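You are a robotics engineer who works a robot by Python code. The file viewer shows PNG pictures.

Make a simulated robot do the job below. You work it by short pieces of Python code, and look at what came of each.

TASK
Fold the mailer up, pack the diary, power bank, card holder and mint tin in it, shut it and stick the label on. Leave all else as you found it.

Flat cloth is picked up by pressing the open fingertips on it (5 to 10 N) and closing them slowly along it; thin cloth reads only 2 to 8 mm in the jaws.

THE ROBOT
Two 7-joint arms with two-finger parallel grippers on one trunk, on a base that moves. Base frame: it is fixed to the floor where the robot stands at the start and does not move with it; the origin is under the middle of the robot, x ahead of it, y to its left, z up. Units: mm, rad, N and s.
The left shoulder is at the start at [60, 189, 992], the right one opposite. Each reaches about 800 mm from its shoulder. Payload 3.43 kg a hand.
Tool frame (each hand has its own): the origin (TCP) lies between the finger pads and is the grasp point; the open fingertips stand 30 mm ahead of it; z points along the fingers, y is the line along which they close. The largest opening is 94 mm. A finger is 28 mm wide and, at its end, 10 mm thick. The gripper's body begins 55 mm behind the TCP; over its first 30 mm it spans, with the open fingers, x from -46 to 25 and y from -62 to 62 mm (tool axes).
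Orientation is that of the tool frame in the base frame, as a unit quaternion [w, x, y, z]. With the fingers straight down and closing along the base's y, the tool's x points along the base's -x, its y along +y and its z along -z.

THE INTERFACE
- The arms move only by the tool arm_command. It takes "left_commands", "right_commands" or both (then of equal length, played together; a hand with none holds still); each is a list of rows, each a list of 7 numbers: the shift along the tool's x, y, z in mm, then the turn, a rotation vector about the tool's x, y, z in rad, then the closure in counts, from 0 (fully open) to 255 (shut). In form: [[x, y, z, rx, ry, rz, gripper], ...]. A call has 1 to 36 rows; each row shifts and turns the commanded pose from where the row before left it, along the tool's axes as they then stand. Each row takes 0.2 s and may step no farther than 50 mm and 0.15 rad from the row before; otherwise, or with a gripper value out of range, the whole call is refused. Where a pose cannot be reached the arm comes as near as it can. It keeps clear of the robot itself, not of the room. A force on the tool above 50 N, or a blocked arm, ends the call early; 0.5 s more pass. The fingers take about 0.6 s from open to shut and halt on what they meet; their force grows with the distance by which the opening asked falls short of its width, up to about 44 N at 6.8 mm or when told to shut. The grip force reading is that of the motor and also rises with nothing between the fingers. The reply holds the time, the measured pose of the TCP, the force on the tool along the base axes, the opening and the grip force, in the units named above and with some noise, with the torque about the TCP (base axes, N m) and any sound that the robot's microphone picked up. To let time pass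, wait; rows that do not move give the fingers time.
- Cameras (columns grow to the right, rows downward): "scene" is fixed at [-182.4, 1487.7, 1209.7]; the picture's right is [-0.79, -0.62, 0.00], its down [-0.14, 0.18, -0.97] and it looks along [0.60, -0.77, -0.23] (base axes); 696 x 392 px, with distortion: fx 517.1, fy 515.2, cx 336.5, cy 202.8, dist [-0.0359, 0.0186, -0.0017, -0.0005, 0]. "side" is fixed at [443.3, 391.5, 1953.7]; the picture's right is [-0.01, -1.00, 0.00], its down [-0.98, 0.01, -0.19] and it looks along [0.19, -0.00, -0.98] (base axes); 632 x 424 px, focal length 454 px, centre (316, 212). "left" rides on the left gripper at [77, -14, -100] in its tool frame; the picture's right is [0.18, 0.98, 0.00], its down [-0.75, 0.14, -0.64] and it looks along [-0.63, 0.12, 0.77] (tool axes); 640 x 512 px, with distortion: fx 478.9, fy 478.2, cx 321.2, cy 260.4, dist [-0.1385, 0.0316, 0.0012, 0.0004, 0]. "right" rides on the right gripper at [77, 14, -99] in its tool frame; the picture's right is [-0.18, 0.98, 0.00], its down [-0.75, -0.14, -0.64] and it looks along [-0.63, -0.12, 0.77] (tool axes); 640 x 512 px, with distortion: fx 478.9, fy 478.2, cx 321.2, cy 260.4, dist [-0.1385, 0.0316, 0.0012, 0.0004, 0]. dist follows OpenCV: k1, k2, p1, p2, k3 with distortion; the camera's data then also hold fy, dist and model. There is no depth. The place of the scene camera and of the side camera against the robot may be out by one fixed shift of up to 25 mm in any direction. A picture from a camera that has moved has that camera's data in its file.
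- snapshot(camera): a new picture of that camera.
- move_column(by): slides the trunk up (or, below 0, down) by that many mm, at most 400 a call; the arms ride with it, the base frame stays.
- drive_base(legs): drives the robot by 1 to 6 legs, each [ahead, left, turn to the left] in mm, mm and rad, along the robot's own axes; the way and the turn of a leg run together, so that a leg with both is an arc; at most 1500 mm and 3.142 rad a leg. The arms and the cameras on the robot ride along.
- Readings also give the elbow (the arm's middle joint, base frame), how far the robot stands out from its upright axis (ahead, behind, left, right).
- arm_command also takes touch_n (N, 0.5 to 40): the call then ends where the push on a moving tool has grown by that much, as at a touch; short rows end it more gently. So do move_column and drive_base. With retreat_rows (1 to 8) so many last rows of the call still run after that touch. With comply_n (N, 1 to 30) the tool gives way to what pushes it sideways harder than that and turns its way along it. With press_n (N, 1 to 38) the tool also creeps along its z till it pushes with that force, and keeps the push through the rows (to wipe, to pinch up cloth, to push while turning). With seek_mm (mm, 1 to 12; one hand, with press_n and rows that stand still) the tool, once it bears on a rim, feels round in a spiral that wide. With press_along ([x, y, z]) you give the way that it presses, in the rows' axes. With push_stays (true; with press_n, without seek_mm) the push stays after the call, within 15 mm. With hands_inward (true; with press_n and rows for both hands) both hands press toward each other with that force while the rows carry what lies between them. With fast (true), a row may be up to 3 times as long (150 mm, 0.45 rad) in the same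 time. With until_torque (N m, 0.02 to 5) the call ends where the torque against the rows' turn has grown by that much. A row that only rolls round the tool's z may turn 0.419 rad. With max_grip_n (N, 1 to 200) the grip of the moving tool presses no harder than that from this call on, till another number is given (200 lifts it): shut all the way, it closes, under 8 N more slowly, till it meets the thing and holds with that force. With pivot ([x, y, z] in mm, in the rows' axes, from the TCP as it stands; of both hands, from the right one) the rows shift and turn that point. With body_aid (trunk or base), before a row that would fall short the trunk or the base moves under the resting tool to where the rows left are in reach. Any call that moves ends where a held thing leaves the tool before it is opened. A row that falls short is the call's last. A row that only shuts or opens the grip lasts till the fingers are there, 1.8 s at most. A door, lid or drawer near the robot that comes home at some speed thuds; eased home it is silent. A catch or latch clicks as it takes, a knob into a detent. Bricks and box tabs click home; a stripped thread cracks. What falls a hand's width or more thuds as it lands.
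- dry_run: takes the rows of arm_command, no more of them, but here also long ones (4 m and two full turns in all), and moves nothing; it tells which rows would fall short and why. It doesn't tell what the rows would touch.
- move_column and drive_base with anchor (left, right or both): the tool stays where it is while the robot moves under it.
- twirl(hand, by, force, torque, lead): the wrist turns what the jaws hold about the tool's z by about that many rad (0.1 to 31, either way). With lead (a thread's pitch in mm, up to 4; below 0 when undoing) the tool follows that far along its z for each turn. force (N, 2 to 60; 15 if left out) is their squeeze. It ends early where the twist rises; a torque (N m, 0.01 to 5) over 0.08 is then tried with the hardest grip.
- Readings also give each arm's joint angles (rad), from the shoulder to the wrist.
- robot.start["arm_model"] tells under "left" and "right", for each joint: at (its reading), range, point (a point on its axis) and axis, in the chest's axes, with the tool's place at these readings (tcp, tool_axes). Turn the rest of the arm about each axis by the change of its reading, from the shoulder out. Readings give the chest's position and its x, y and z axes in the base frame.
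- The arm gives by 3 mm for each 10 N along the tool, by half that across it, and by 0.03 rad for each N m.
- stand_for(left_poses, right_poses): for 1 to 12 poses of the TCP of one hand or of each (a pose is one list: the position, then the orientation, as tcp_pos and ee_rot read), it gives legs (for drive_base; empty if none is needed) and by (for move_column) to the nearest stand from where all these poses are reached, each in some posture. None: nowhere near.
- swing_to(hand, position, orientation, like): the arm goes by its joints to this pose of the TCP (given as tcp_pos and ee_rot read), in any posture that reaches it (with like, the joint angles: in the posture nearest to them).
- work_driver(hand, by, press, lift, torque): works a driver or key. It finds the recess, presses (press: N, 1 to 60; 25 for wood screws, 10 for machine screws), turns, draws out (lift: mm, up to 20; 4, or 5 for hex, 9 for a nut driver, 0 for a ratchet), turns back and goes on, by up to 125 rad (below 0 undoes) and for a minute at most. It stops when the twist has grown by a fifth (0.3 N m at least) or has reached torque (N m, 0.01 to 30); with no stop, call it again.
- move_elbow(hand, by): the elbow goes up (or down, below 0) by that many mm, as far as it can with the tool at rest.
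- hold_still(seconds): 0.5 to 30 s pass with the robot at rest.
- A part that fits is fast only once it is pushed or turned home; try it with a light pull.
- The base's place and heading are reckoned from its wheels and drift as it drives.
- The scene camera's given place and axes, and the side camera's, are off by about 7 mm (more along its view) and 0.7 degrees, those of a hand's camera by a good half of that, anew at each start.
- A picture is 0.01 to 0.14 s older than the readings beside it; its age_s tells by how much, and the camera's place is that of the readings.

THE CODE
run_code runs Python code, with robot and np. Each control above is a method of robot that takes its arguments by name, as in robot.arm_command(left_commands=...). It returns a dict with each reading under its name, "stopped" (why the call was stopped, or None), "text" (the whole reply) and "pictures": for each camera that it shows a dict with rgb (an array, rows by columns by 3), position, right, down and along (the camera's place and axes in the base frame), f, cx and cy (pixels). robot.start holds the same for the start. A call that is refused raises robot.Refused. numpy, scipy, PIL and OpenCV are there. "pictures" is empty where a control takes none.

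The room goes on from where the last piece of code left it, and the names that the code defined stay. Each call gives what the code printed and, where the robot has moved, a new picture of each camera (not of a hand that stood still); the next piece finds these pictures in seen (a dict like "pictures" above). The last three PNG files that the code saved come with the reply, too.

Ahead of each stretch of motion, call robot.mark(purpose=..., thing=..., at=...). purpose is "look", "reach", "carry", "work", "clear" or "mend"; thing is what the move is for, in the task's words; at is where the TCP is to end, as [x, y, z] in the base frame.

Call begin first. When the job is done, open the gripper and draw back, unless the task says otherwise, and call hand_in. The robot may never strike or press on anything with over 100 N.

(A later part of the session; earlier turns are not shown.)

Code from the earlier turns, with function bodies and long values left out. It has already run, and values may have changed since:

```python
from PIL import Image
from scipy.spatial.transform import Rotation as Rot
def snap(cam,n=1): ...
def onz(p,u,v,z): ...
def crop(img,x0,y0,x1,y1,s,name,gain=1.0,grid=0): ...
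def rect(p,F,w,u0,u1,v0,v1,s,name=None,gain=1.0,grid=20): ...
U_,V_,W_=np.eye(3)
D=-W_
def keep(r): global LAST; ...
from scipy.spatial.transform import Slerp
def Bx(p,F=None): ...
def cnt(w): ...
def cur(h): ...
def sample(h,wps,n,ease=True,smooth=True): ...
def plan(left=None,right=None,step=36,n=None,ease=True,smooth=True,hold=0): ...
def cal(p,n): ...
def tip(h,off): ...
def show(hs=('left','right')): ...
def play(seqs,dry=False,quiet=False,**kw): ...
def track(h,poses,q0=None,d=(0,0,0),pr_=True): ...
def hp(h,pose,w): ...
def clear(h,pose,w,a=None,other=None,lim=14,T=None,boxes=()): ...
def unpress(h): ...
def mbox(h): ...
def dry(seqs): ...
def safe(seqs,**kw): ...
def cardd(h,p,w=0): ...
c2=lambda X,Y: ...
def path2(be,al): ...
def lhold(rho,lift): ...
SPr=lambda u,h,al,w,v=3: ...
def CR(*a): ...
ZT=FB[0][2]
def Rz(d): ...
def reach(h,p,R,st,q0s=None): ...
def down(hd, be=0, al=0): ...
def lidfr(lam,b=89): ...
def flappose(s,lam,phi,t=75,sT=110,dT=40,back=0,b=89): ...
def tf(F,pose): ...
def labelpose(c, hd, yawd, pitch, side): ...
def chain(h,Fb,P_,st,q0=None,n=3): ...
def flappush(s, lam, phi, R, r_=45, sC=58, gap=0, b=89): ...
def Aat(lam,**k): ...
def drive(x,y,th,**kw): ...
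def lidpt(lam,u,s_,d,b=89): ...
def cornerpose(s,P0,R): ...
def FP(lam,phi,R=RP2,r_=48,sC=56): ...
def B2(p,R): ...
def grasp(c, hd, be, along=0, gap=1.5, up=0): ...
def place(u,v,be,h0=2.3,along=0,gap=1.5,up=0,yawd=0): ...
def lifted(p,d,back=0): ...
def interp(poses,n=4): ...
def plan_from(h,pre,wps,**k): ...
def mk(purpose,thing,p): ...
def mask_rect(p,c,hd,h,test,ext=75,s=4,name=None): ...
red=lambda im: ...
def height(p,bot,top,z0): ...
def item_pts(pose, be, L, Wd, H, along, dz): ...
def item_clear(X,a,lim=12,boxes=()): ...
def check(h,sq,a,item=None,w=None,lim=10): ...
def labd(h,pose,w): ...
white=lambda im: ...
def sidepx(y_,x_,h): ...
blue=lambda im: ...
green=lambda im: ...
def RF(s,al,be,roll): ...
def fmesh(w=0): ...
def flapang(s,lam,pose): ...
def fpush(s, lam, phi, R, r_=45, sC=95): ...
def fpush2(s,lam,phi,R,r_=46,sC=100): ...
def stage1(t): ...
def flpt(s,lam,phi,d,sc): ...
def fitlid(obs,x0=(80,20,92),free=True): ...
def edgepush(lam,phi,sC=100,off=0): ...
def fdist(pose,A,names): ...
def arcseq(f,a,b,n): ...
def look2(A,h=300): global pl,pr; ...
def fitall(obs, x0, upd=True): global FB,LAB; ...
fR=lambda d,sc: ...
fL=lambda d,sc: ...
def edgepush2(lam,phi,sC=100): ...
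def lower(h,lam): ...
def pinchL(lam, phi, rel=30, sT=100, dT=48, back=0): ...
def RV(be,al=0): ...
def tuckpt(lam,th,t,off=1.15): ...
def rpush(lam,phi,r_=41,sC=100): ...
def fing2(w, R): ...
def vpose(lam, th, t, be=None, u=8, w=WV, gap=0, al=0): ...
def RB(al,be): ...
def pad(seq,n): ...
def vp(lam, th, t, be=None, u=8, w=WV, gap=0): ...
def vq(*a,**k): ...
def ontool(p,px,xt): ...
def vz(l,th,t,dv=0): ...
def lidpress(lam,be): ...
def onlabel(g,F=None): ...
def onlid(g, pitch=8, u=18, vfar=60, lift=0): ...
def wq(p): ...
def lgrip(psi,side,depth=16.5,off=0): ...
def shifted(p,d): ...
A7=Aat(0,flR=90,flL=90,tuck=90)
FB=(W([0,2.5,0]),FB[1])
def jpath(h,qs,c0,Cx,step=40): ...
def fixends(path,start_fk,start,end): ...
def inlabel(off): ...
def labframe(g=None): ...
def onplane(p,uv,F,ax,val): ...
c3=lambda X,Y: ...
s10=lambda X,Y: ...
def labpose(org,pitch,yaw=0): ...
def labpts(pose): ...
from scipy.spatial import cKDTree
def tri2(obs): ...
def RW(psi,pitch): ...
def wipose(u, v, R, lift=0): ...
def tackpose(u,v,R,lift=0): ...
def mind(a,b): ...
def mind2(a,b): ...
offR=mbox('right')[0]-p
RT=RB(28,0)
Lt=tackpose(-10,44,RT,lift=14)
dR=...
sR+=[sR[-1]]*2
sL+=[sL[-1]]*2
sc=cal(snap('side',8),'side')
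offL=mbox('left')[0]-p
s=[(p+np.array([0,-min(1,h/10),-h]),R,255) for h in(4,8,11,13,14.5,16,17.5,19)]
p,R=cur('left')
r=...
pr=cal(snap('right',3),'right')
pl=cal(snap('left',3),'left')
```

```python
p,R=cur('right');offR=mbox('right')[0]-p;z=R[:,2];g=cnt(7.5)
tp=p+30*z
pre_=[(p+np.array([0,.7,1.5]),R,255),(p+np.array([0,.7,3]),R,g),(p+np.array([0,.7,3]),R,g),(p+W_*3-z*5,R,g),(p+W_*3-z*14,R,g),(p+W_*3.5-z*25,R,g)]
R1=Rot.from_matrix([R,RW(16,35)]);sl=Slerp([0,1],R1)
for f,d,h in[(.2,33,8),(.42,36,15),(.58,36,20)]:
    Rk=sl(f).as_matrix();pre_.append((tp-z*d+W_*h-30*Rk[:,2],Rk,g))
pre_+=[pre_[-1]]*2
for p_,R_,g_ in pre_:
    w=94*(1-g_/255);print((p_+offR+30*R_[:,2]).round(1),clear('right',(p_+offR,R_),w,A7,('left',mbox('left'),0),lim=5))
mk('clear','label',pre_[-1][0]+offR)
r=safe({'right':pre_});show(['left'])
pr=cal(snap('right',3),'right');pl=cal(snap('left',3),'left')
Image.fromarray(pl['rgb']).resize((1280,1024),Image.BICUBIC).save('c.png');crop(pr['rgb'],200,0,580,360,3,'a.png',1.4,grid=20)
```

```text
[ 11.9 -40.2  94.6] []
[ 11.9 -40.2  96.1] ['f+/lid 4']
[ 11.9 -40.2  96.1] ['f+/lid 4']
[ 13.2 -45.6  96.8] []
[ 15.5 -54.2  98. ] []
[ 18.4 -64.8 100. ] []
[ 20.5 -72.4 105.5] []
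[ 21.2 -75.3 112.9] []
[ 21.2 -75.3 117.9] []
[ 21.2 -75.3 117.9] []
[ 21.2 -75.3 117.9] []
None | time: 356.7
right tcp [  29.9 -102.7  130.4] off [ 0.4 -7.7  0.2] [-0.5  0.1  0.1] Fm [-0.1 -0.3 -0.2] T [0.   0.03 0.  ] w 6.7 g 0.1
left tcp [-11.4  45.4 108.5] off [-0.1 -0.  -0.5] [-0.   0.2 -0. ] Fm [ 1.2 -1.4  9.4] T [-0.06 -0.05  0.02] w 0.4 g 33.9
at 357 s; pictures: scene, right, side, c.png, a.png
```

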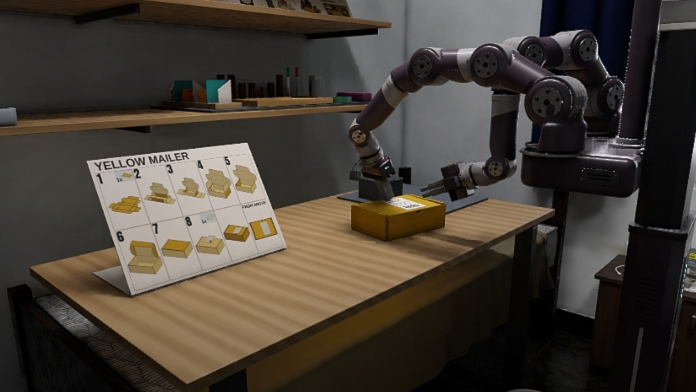

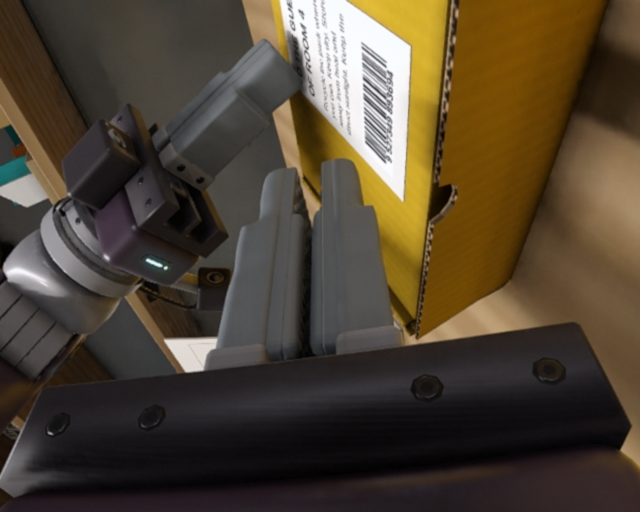

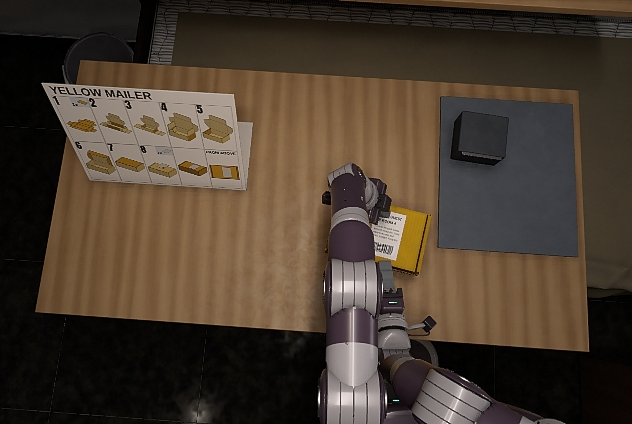

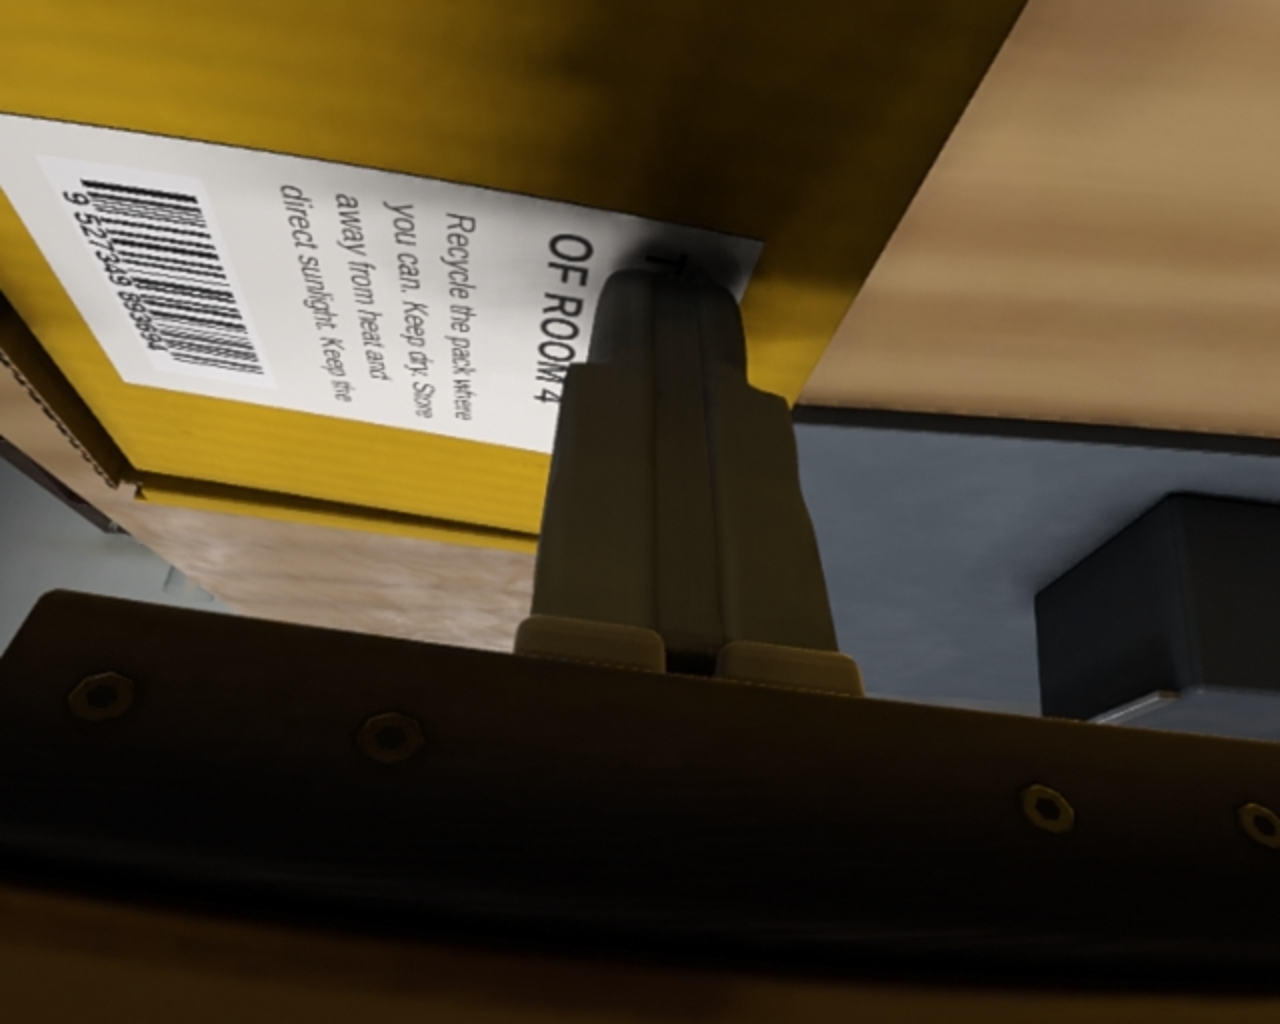

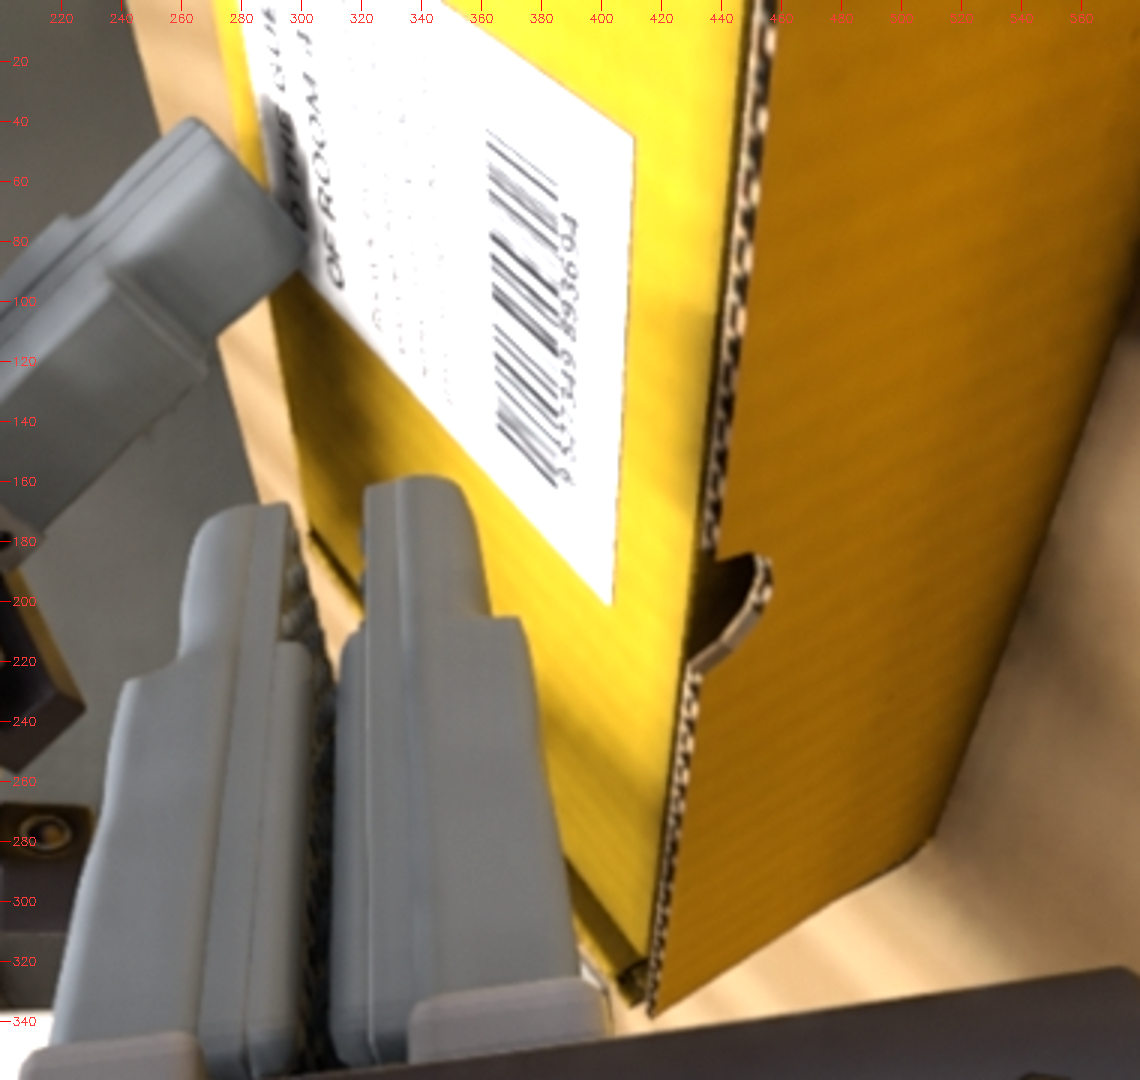

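```python
for uv in[(411,45),(404,201),(303,93)]: print(onplane(pr,uv,FB,2,75.5))
print('left cam near right',Bx(onz(pl,*c2(124,381),ZT+75.5)).round(1))
p,R=cur('right');offR=mbox('right')[0]-p;Rw=RW(16,35)
a=wipose(10,-32,Rw,22);b=wipose(0,9,Rw,8)
sq=plan(right=[(a[0]-offR,Rw,255),(b[0]-offR,Rw,255)],step=26,hold=1)
for p_,R_,g_ in sq['right']:
    P_=(p_+offR,R_);print(P_[0].round(),mind2(('right',P_,0),('left',mbox('left'),0)),clear('right',P_,0,A7,lim=6))
mk('reach','label',b[0]-W_*8)
r=safe(sq,max_grip_n=200)
print(tip('right',[0,9.2,29]).round(1))
p,R=cur('right')
r=safe({'right':[(p-W_*h,R,255) for h in(3,5,7,8.5,10,11.5,13,14.5)]},touch_n=2)
print(tip('right',[0,9.2,29]).round(1));show(['left'])
```

```text
[ 57.4 -61.   75.5]
[-14.1 -62.5  75.5]
[-21.8  42.7  75.5]
left cam near right [ 45.8 -53.7  75.5]
[ 28. -97. 130.] (98, (83, 'f-', 'body')) []
[ 25. -85. 129.] (85, (74, 'f-', 'body')) []
[ 19. -66. 125.] (66, (64, 'f-', 'body')) []
[ 14. -47. 121.] (47, (54, 'f-', 'body')) []
[ 10. -28. 115.] (28, (45, 'f-', 'body')) []
[  7. -15. 110.] (17, (39, 'body', 'body')) []
[  5.  -9. 108.] (11, (32, 'body', 'body')) []
[  5.  -9. 108.] (11, (32, 'body', 'body')) []
None | time: 358.7
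right tcp [  4.   -9.8 107.1] off [-0.7 -8.7 -0.3] [-0.3 -0.1 -0.1] F [-0.  -0.2  0.7] T [ 0.01 -0.02 -0.01] w 0.1 g 34.2
[-1.   7.9 82.9]
stopped in row 6 (right hand): the force on the tool changed by as much as was asked; the commanded pose now lies on the row's line, as far along as the tool got | time: 360.3
right tcp [  4.7  -8.8 100. ] off [0. 0. 0.] [0. 0. 0.] F [-0.2  0.7 -0.4] T [0.01 0.04 0.04] w 0.1 g 34.6
[-0.3  8.9 75.8]
left tcp [-11.3  45.5 108.5] off [ 0.   0.  -0.5] [0.2 0.3 0.1] F [-0.8 -0.6 10.2] T [ 0.   -0.01  0.  ] w 0.4 g 34.0
at 360 s; pictures: scene, right, side
```

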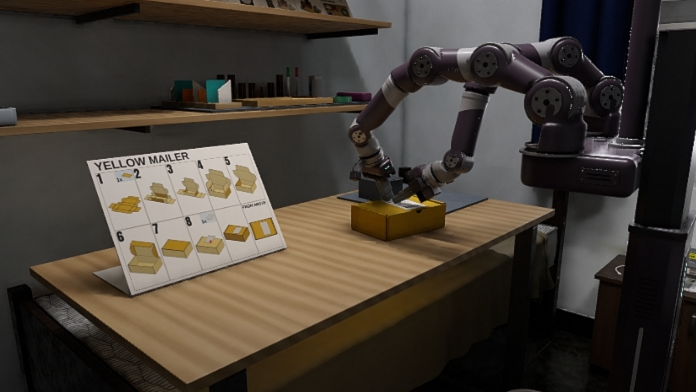

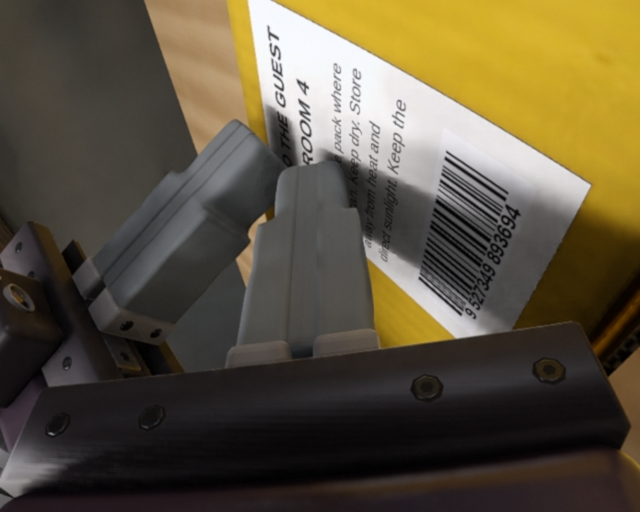

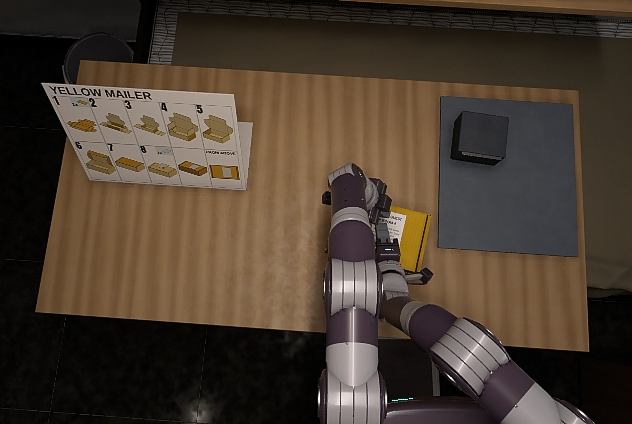

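```python
p,R=cur('right');al=[float(x) for x in R.T@D]
mk('work','label',p-V_*32)
s=[(p,R,255)]*2+[(p-V_*d,R,255) for d in(4,10,17,24,30)]
r=play({'right':s},press_n=5,press_along=al,push_stays=True)
print(tip('right',[0,9.2,29]).round(1));show(['left'])
pl=cal(snap('left',3),'left');Image.fromarray(pl['rgb']).save('c.png')
```

```text
None | time: 362.1
right tcp [  4.7 -36.7  97.8] off [0. 0. 0.] [0. 0. 0.] F [0.2 4.4 4.6] T [0.21 0.   0.  ] w 0.1 g 34.2
[ -0.6 -18.8  73.8]
left tcp [-11.2  45.4 108.5] off [ 0.  -0.1 -0.5] [0.2 0.3 0.1] F [-1.3 -1.1  9.7] T [-0.06  0.03  0.  ] w 0.4 g 34.3
at 362 s; pictures: scene, right, side, c.png
```

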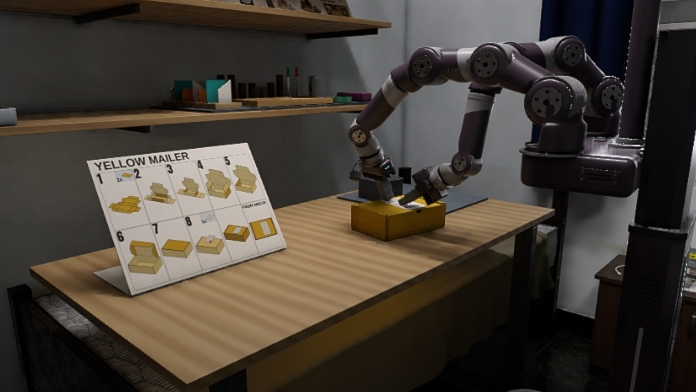

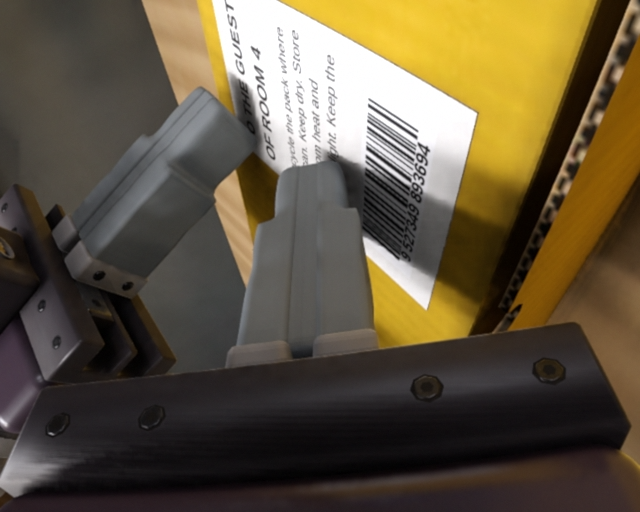

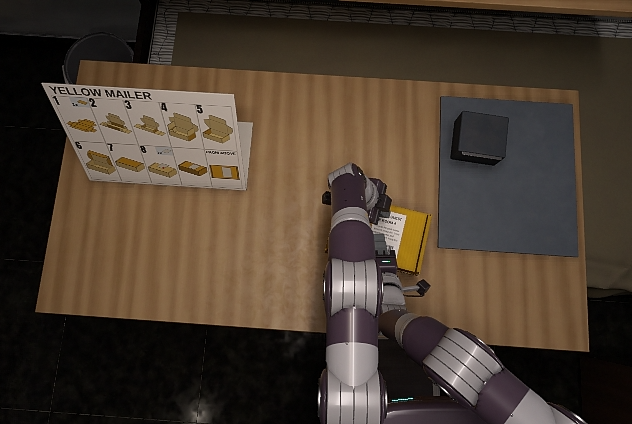

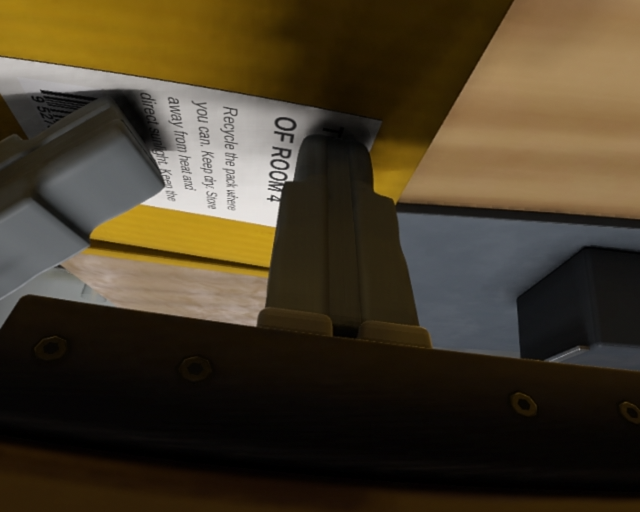

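```python
p,R=cur('right');al=[float(x) for x in R.T@D]
mk('work','label',p-V_*34)
s=[(p-V_*d,R,255) for d in(5,12,19,26,31,34)]
r=play({'right':s},press_n=5,press_along=al)
print(tip('right',[0,9.2,29]).round(1));show(['left'])
pr=cal(snap('right',3),'right');pl=cal(snap('left',3),'left');Image.fromarray(pl['rgb']).save('c.png')
```

```text
None | time: 363.7
right tcp [  4.3 -71.6  97.5] off [0. 0. 0.] [0. 0. 0.] F [0.3 3.1 2.9] T [ 0.13 -0.02  0.01] w 0.1 g 33.7
[ -0.9 -53.8  73.4]
left tcp [-11.2  45.4 108.5] off [ 0.  -0.1 -0.5] [0.2 0.3 0.1] F [-0.4 -0.5  9.8] T [-0.02 -0.03  0.01] w 0.4 g 33.9
at 364 s; pictures: scene, right, side, c.png
```

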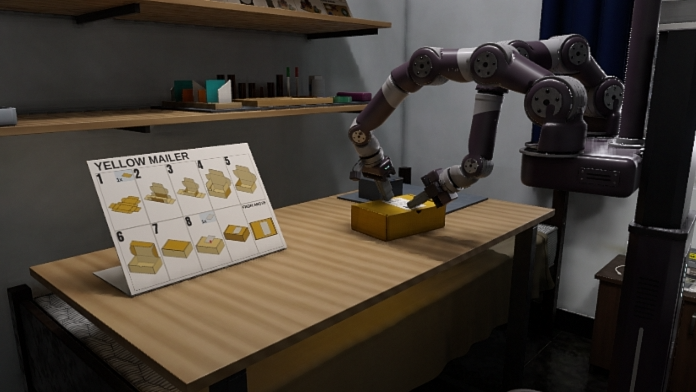

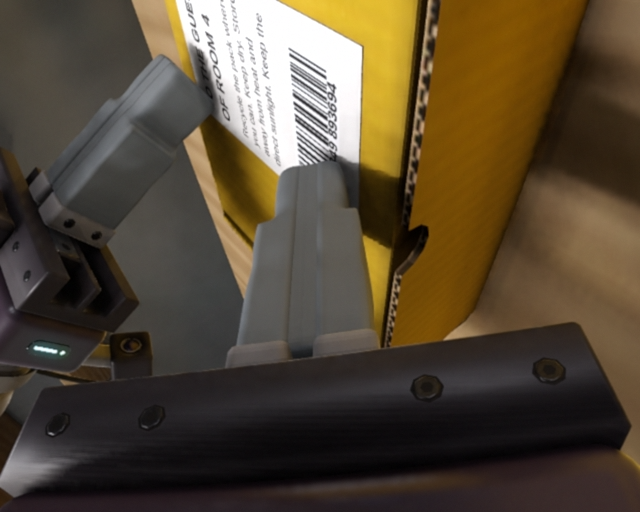

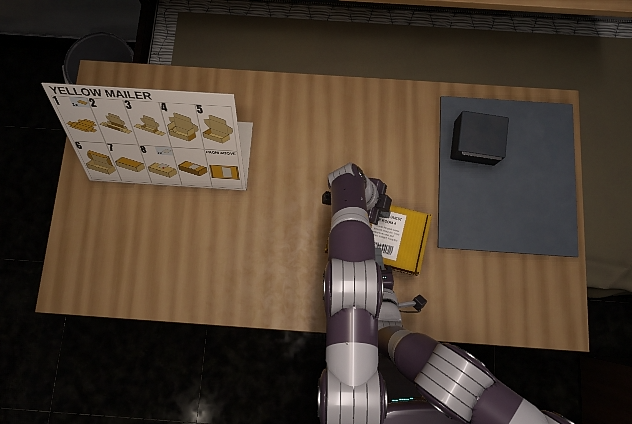

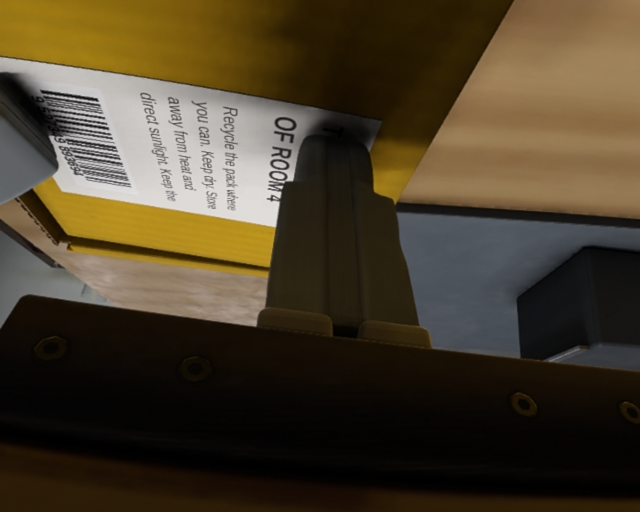

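```python
unpress('right');p,R=cur('right');t0=p+R@np.array([0,9.2,29]);print(t0.round(1))
wp=[wipose(4,-50,Rw,9),wipose(28,-18,Rw,15),wipose(40,22,Rw,14),wipose(40,50,Rw,8)]
sq=plan(right=wp,step=24,hold=1)
for p_,R_,g_ in sq['right']:
    P_=(p_,R_);m=mind2(('right',P_,0),('left',mbox('left'),0));print((p_+R_@np.array([0,9.2,29])).round(),m);assert m[0]>=6 and m[1][0]>20
mk('reach','label',wp[-1][0]-W_*8)
r=safe(sq,touch_n=None) if False else safe(sq)
print(tip('right',[0,9.2,29]).round(1));show(['left'])
pl=cal(snap('left',3),'left');Image.fromarray(pl['rgb']).save('c.png')
```

```text
[ -0.9 -54.4  73.1]
[  1. -52.  80.] (69, (77, 'f-', 'body'))
[  8. -46.  86.] (62, (71, 'f-', 'body'))
[ 21. -29.  90.] (50, (62, 'f-', 'body'))
[ 31. -10.  90.] (35, (58, 'f-', 'body'))
[38.  9. 90.] (23, (52, 'body', 'body'))
[40. 30. 89.] (13, (39, 'body', 'body'))
[40. 43. 85.] (11, (31, 'body', 'body'))
[40. 50. 84.] (11, (26, 'body', 'body'))
[40. 50. 84.] (11, (26, 'body', 'body'))
None | time: 365.8
right tcp [ 45.7  33.1 105.3] off [ 0.6  0.9 -2.3] [-0.3  0.2  0. ] F [-0.7 -0.1 -0.3] T [0.01 0.   0.01] w 0.1 g 34.1
[40.5 50.7 81.1]
left tcp [-11.2  45.4 108.5] off [ 0.  -0.1 -0.5] [0.2 0.3 0.1] F [-1.3 -1.7  8.6] T [-0.01 -0.   -0.02] w 0.4 g 34.2
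at 366 s; pictures: scene, right, side, c.png
```

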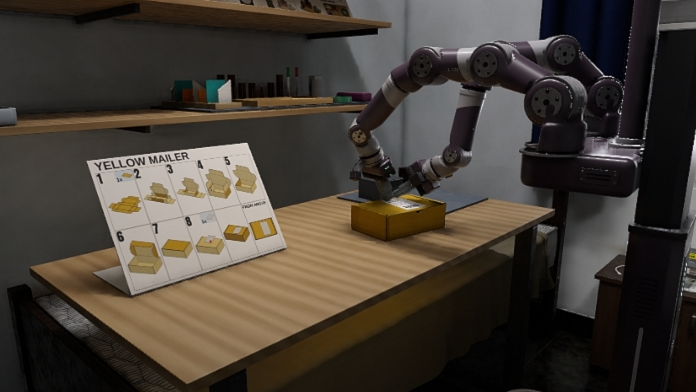

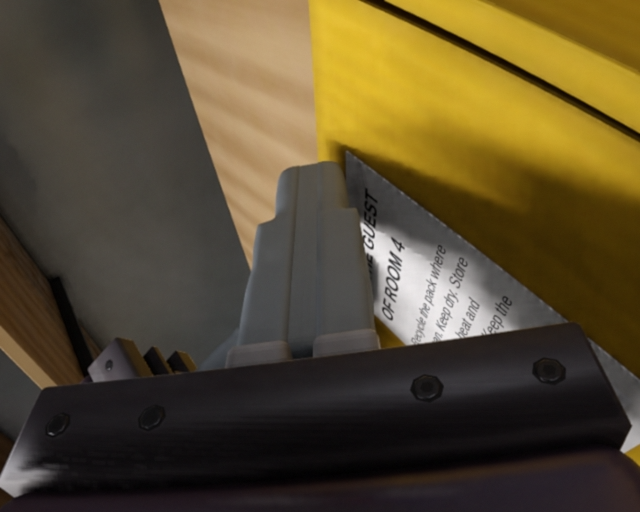

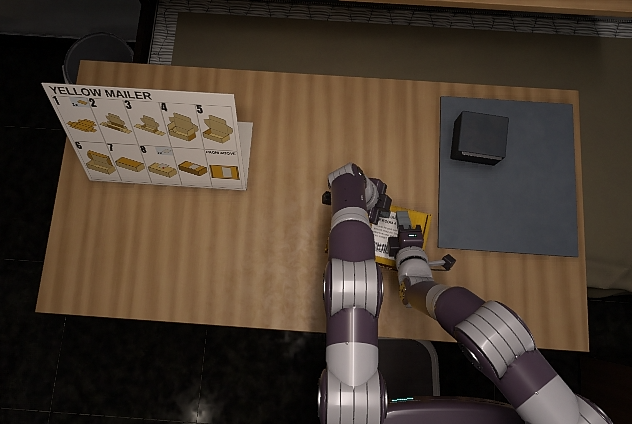

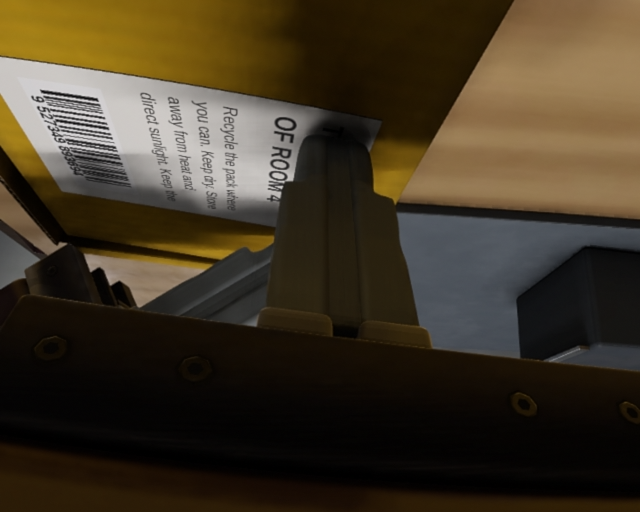

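```python
p,R=cur('right');al=[float(x) for x in R.T@D]
mk('work','label',p+np.array([-1,-104,-9]))
r=safe({'right':[(p-W_*h-U_*min(1.5,h/3),R,255) for h in(2.5,4.5,6,7.5,9,10.5)]},touch_n=2)
print(tip('right',[0,9.2,29]).round(1))
if r['stopped']:
    p,R=cur('right');L=tip('right',[0,9.2,29])[1]+54
    ds=np.r_[0,0,np.cumsum([4,7]+[8]*11+[6,3])];ds=ds/ds[-1]*L
    r=play({'right':[(p-V_*d+U_*d*.015,R,255) for d in ds]},press_n=6,press_along=al)
    print(tip('right',[0,9.2,29]).round(1));show(['left'])
pl=cal(snap('left',3),'left');Image.fromarray(pl['rgb']).save('c.png')
```

```text
stopped in row 5 (right hand): the force on the tool changed by as much as was asked; the commanded pose now lies on the row's line, as far along as the tool got | time: 367.4
right tcp [44.6 32.7 99.4] off [0. 0. 0.] [0. 0. 0.] F [ 0.5 -0.1  0.4] T [ 0.   -0.01  0.01] w 0.1 g 33.9
[39.5 50.4 75.2]
None | time: 371.1
right tcp [ 45.8 -71.1  96. ] off [0. 0. 0.] [0. 0. 0.] F [-1.   1.9  2. ] T [ 0.11 -0.03  0.02] w 0.1 g 34.1
[ 40.7 -53.3  71.9]
left tcp [-11.2  45.4 108.5] off [ 0.  -0.1 -0.5] [0.2 0.3 0.1] F [-0.8 -1.   9.8] T [-0.03  0.01 -0.01] w 0.4 g 33.6
at 371 s; pictures: scene, right, side, c.png
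```

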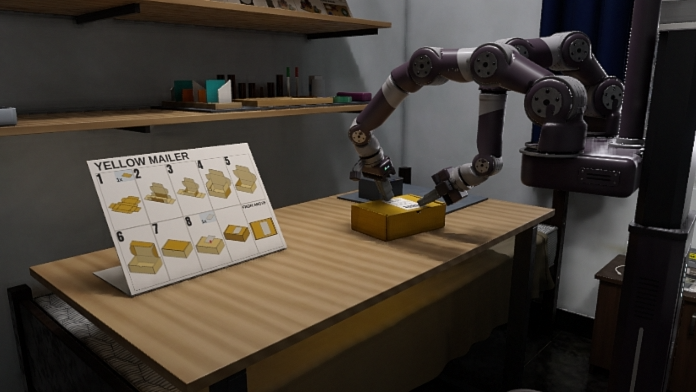

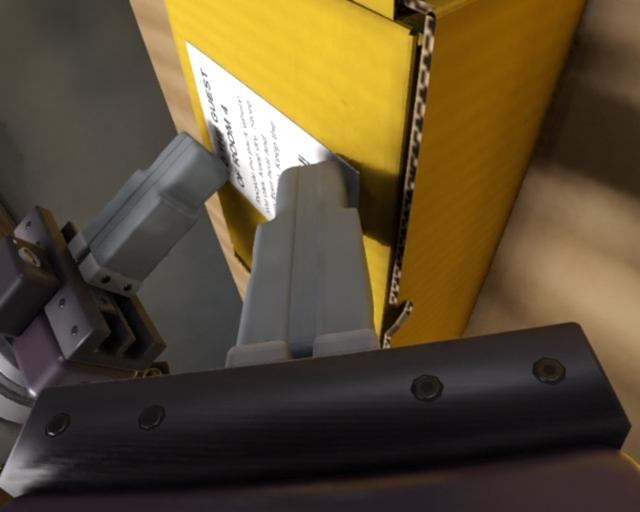

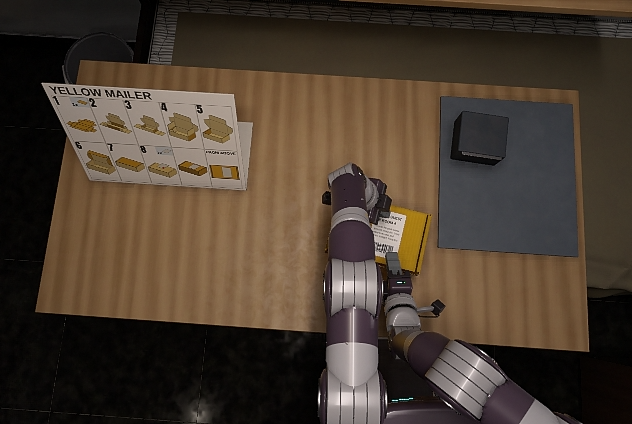

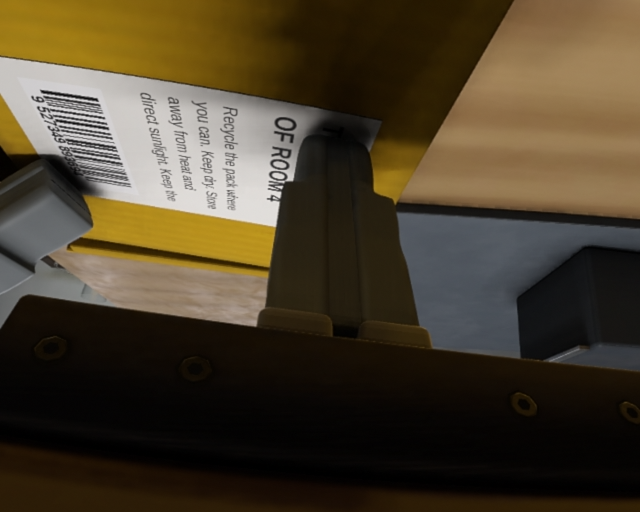

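```python
unpress('right');unpress('left')
pL,RL_=cur('left');pR,RR_=cur('right')
sq=plan(left=[(pL+W_*22,RL_,255),(pL+np.array([-40,-25,85]),RL_,110),(pL+np.array([-135,-95,140]),RL_,0)],
        right=[(pR+W_*22-V_*3,RR_,255),(pR+np.array([35,-35,85]),RR_,130),(pR+np.array([120,-70,140]),RR_,0)],step=32,hold=2)
oL=track('left',sq['left'],pr_=False);oR=track('right',sq['right'],pr_=False);n=len(oL)
for i in range(n):
    a=sq['left'][i];b=sq['right'][i];wa=94*(1-sq['left'][min(i+1,n-1)][2]/255);wb=94*(1-sq['right'][min(i+1,n-1)][2]/255)
    print(a[0].round(),round(wa),round(oL[i][1]),clear('left',a[:2],wa,A7,lim=8),'card',cardd('left',a[:2],wa),'|',b[0].round(),round(wb),round(oR[i][1]),clear('right',b[:2],wb,A7,('left',a[:2],wa),lim=8))
print(dry(sq))
```

```text
[-10.  46. 116.] 5 0 ['f+/lid 8', 'f-/lid 7'] card 230 | [ 46. -72. 105.] 2 0 ['f+/lid 3']
[-11.  45. 134.] 24 0 [] card 234 | [ 46. -75. 121.] 17 0 []
[-22.  38. 159.] 44 0 [] card 232 | [ 53. -84. 144.] 33 0 []
[-41.  26. 182.] 58 0 [] card 227 | [ 67. -97. 165.] 47 0 []
[-59.  15. 199.] 67 0 [] card 224 | [  83. -108.  183.] 59 0 []
[-78.   1. 214.] 76 0 [] card 223 | [  99. -117.  198.] 71 0 []
[-99. -14. 228.] 85 0 [] card 222 | [ 119. -126.  213.] 82 0 []
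[-121.  -31.  238.] 91 0 [] card 224 | [ 141. -134.  225.] 90 0 []
[-137.  -43.  244.] 94 0 [] card 226 | [ 157. -139.  233.] 94 0 []
[-145.  -49.  246.] 94 0 [] card 228 | [ 166. -141.  236.] 94 0 []
[-145.  -49.  246.] 94 0 [] card 228 | [ 166. -141.  236.] 94 0 []
[-145.  -49.  246.] 94 0 [] card 228 | [ 166. -141.  236.] 94 0 []
True
at 371 s; pictures: scene, side
```

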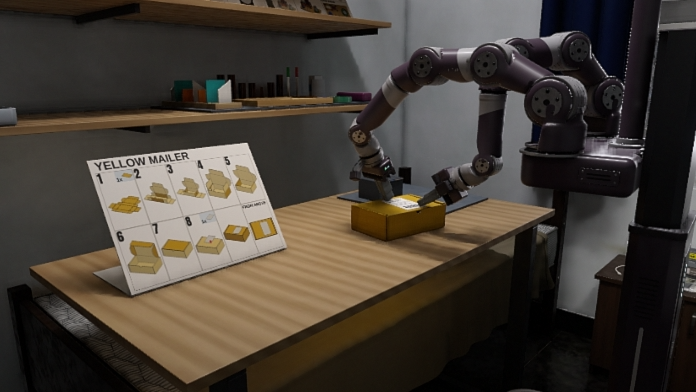

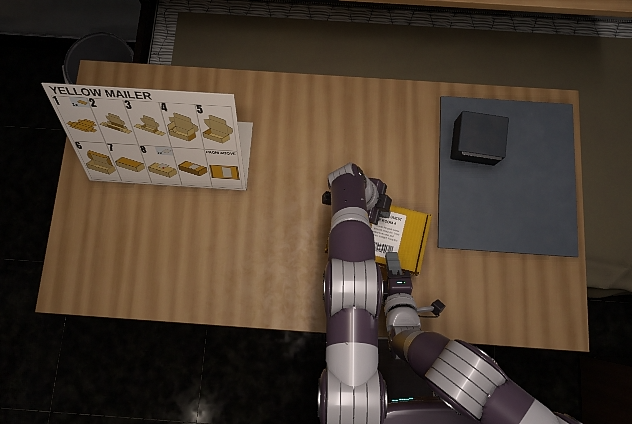

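```python
G=[255,255,255,205,150,100,55,20,0,0,0,0]
for h in sq: sq[h]=[(p,R,g) for (p,R,_),g in zip(sq[h],G)]
mk('clear','mailer',sq['right'][-1][0])
r=safe(sq)
r=keep(robot.hold_still(seconds=2));print(r['text'][:200])
ps=snap('side',8);pc=snap('scene',8);sc=cal(ps,'side')
rect(sc,FB,74,-140,140,-110,110,4,'a.png',1.2)
crop(pc['rgb'],330,165,470,255,8,'b.png',1.3)
pr=cal(snap('right',3),'right');pl=cal(snap('left',3),'left')
Image.fromarray(np.hstack([pl['rgb'],pr['rgb']])).save('c.png')
```

```text
None | time: 373.6
left tcp [-147.   -50.7  243.9] off [-1.7 -1.2 -1.7] [-0.4  0.  -0.1] Fm [-0.3 -0.5 -0.2] T [ 0.01  0.01 -0.01] w 93.9 g 0.1
right tcp [ 164.8 -140.8  236.1] off [-1.2  0.6  0.3] [-0.6 -0.2 -0.1] Fm [ 0.2 -0.1 -0.1] T [-0.02  0.04  0.02] w 94.0 g 0.2
time: 375.6
left_tcp_pos: [593.5, 418.2, 1024.3]
left_ee_rot: [0.144, 0.772, 0.59, -0.188]
left_force: [0.6, -1.0, 0.1]
left_mean force: [-0.13, -0.04, -0.08]
left_wrist_torque: [0.0, -0.03, 0.04]
lef
at 376 s; pictures: scene, right, left, side, a.png, b.png, c.png
```

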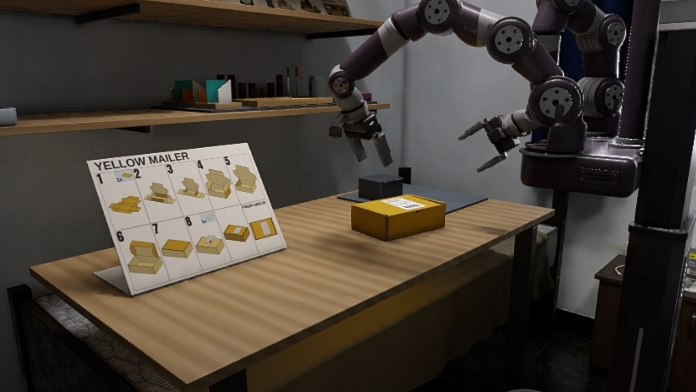

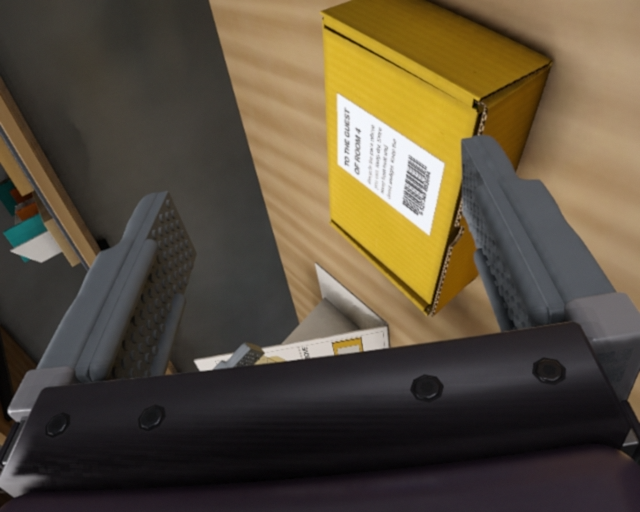

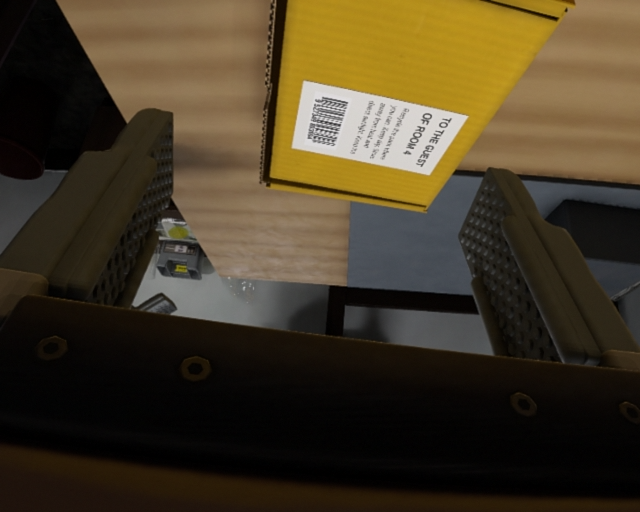

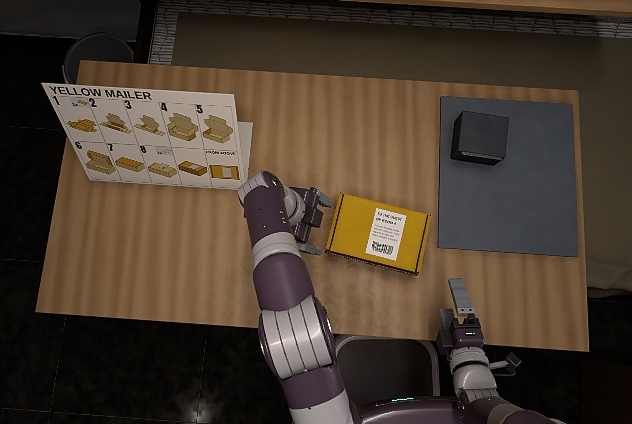

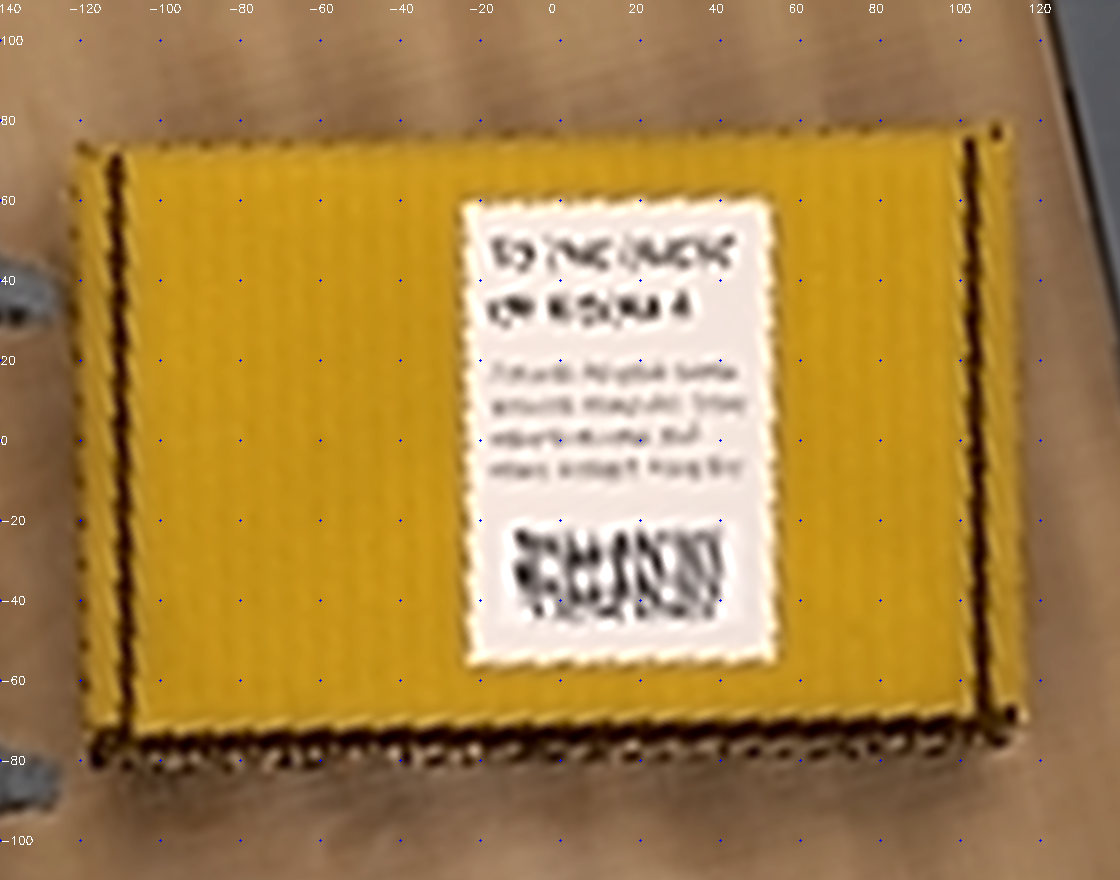

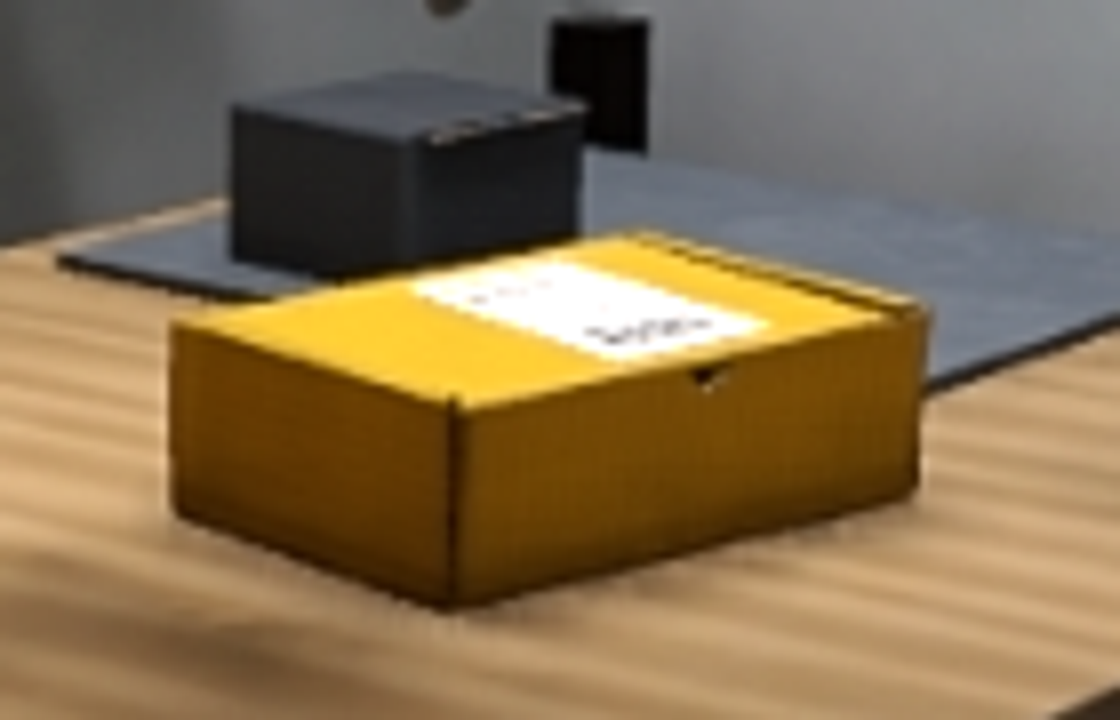

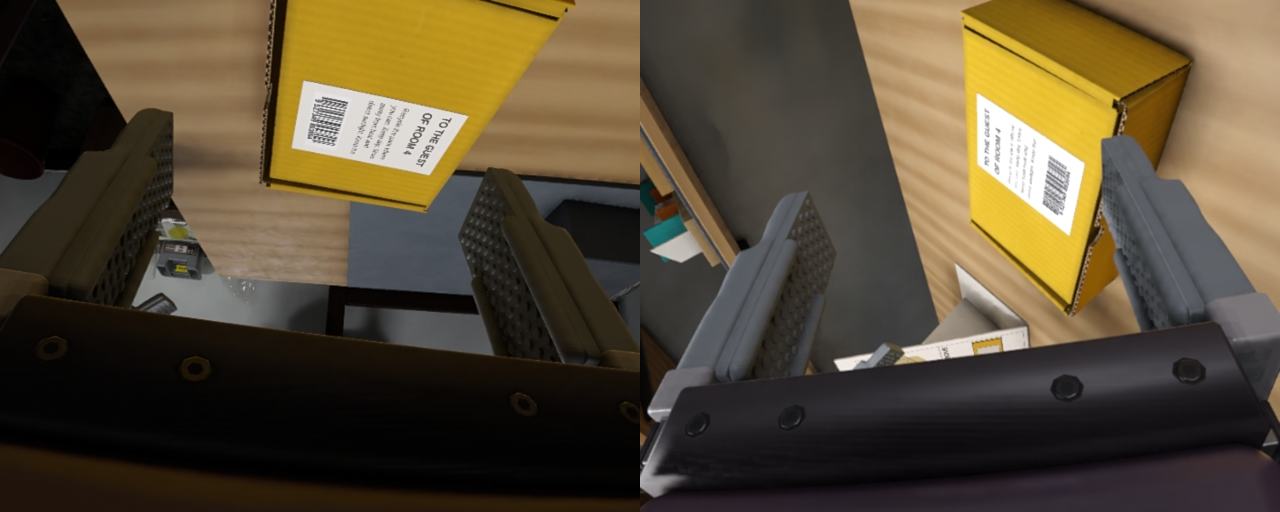

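```python
S0=robot.start['pictures']
Image.fromarray(np.vstack([S0['side']['rgb'],ps['rgb']])).resize((948,1272),Image.BICUBIC).save('a.png')
Image.fromarray(np.vstack([S0['scene']['rgb'],pc['rgb']])).resize((1044,1176),Image.BICUBIC).save('b.png')
crop(pr['rgb'],300,0,570,330,4,'c.png',1.0)
```

```text
at 376 s; pictures: a.png, b.png, c.png
```

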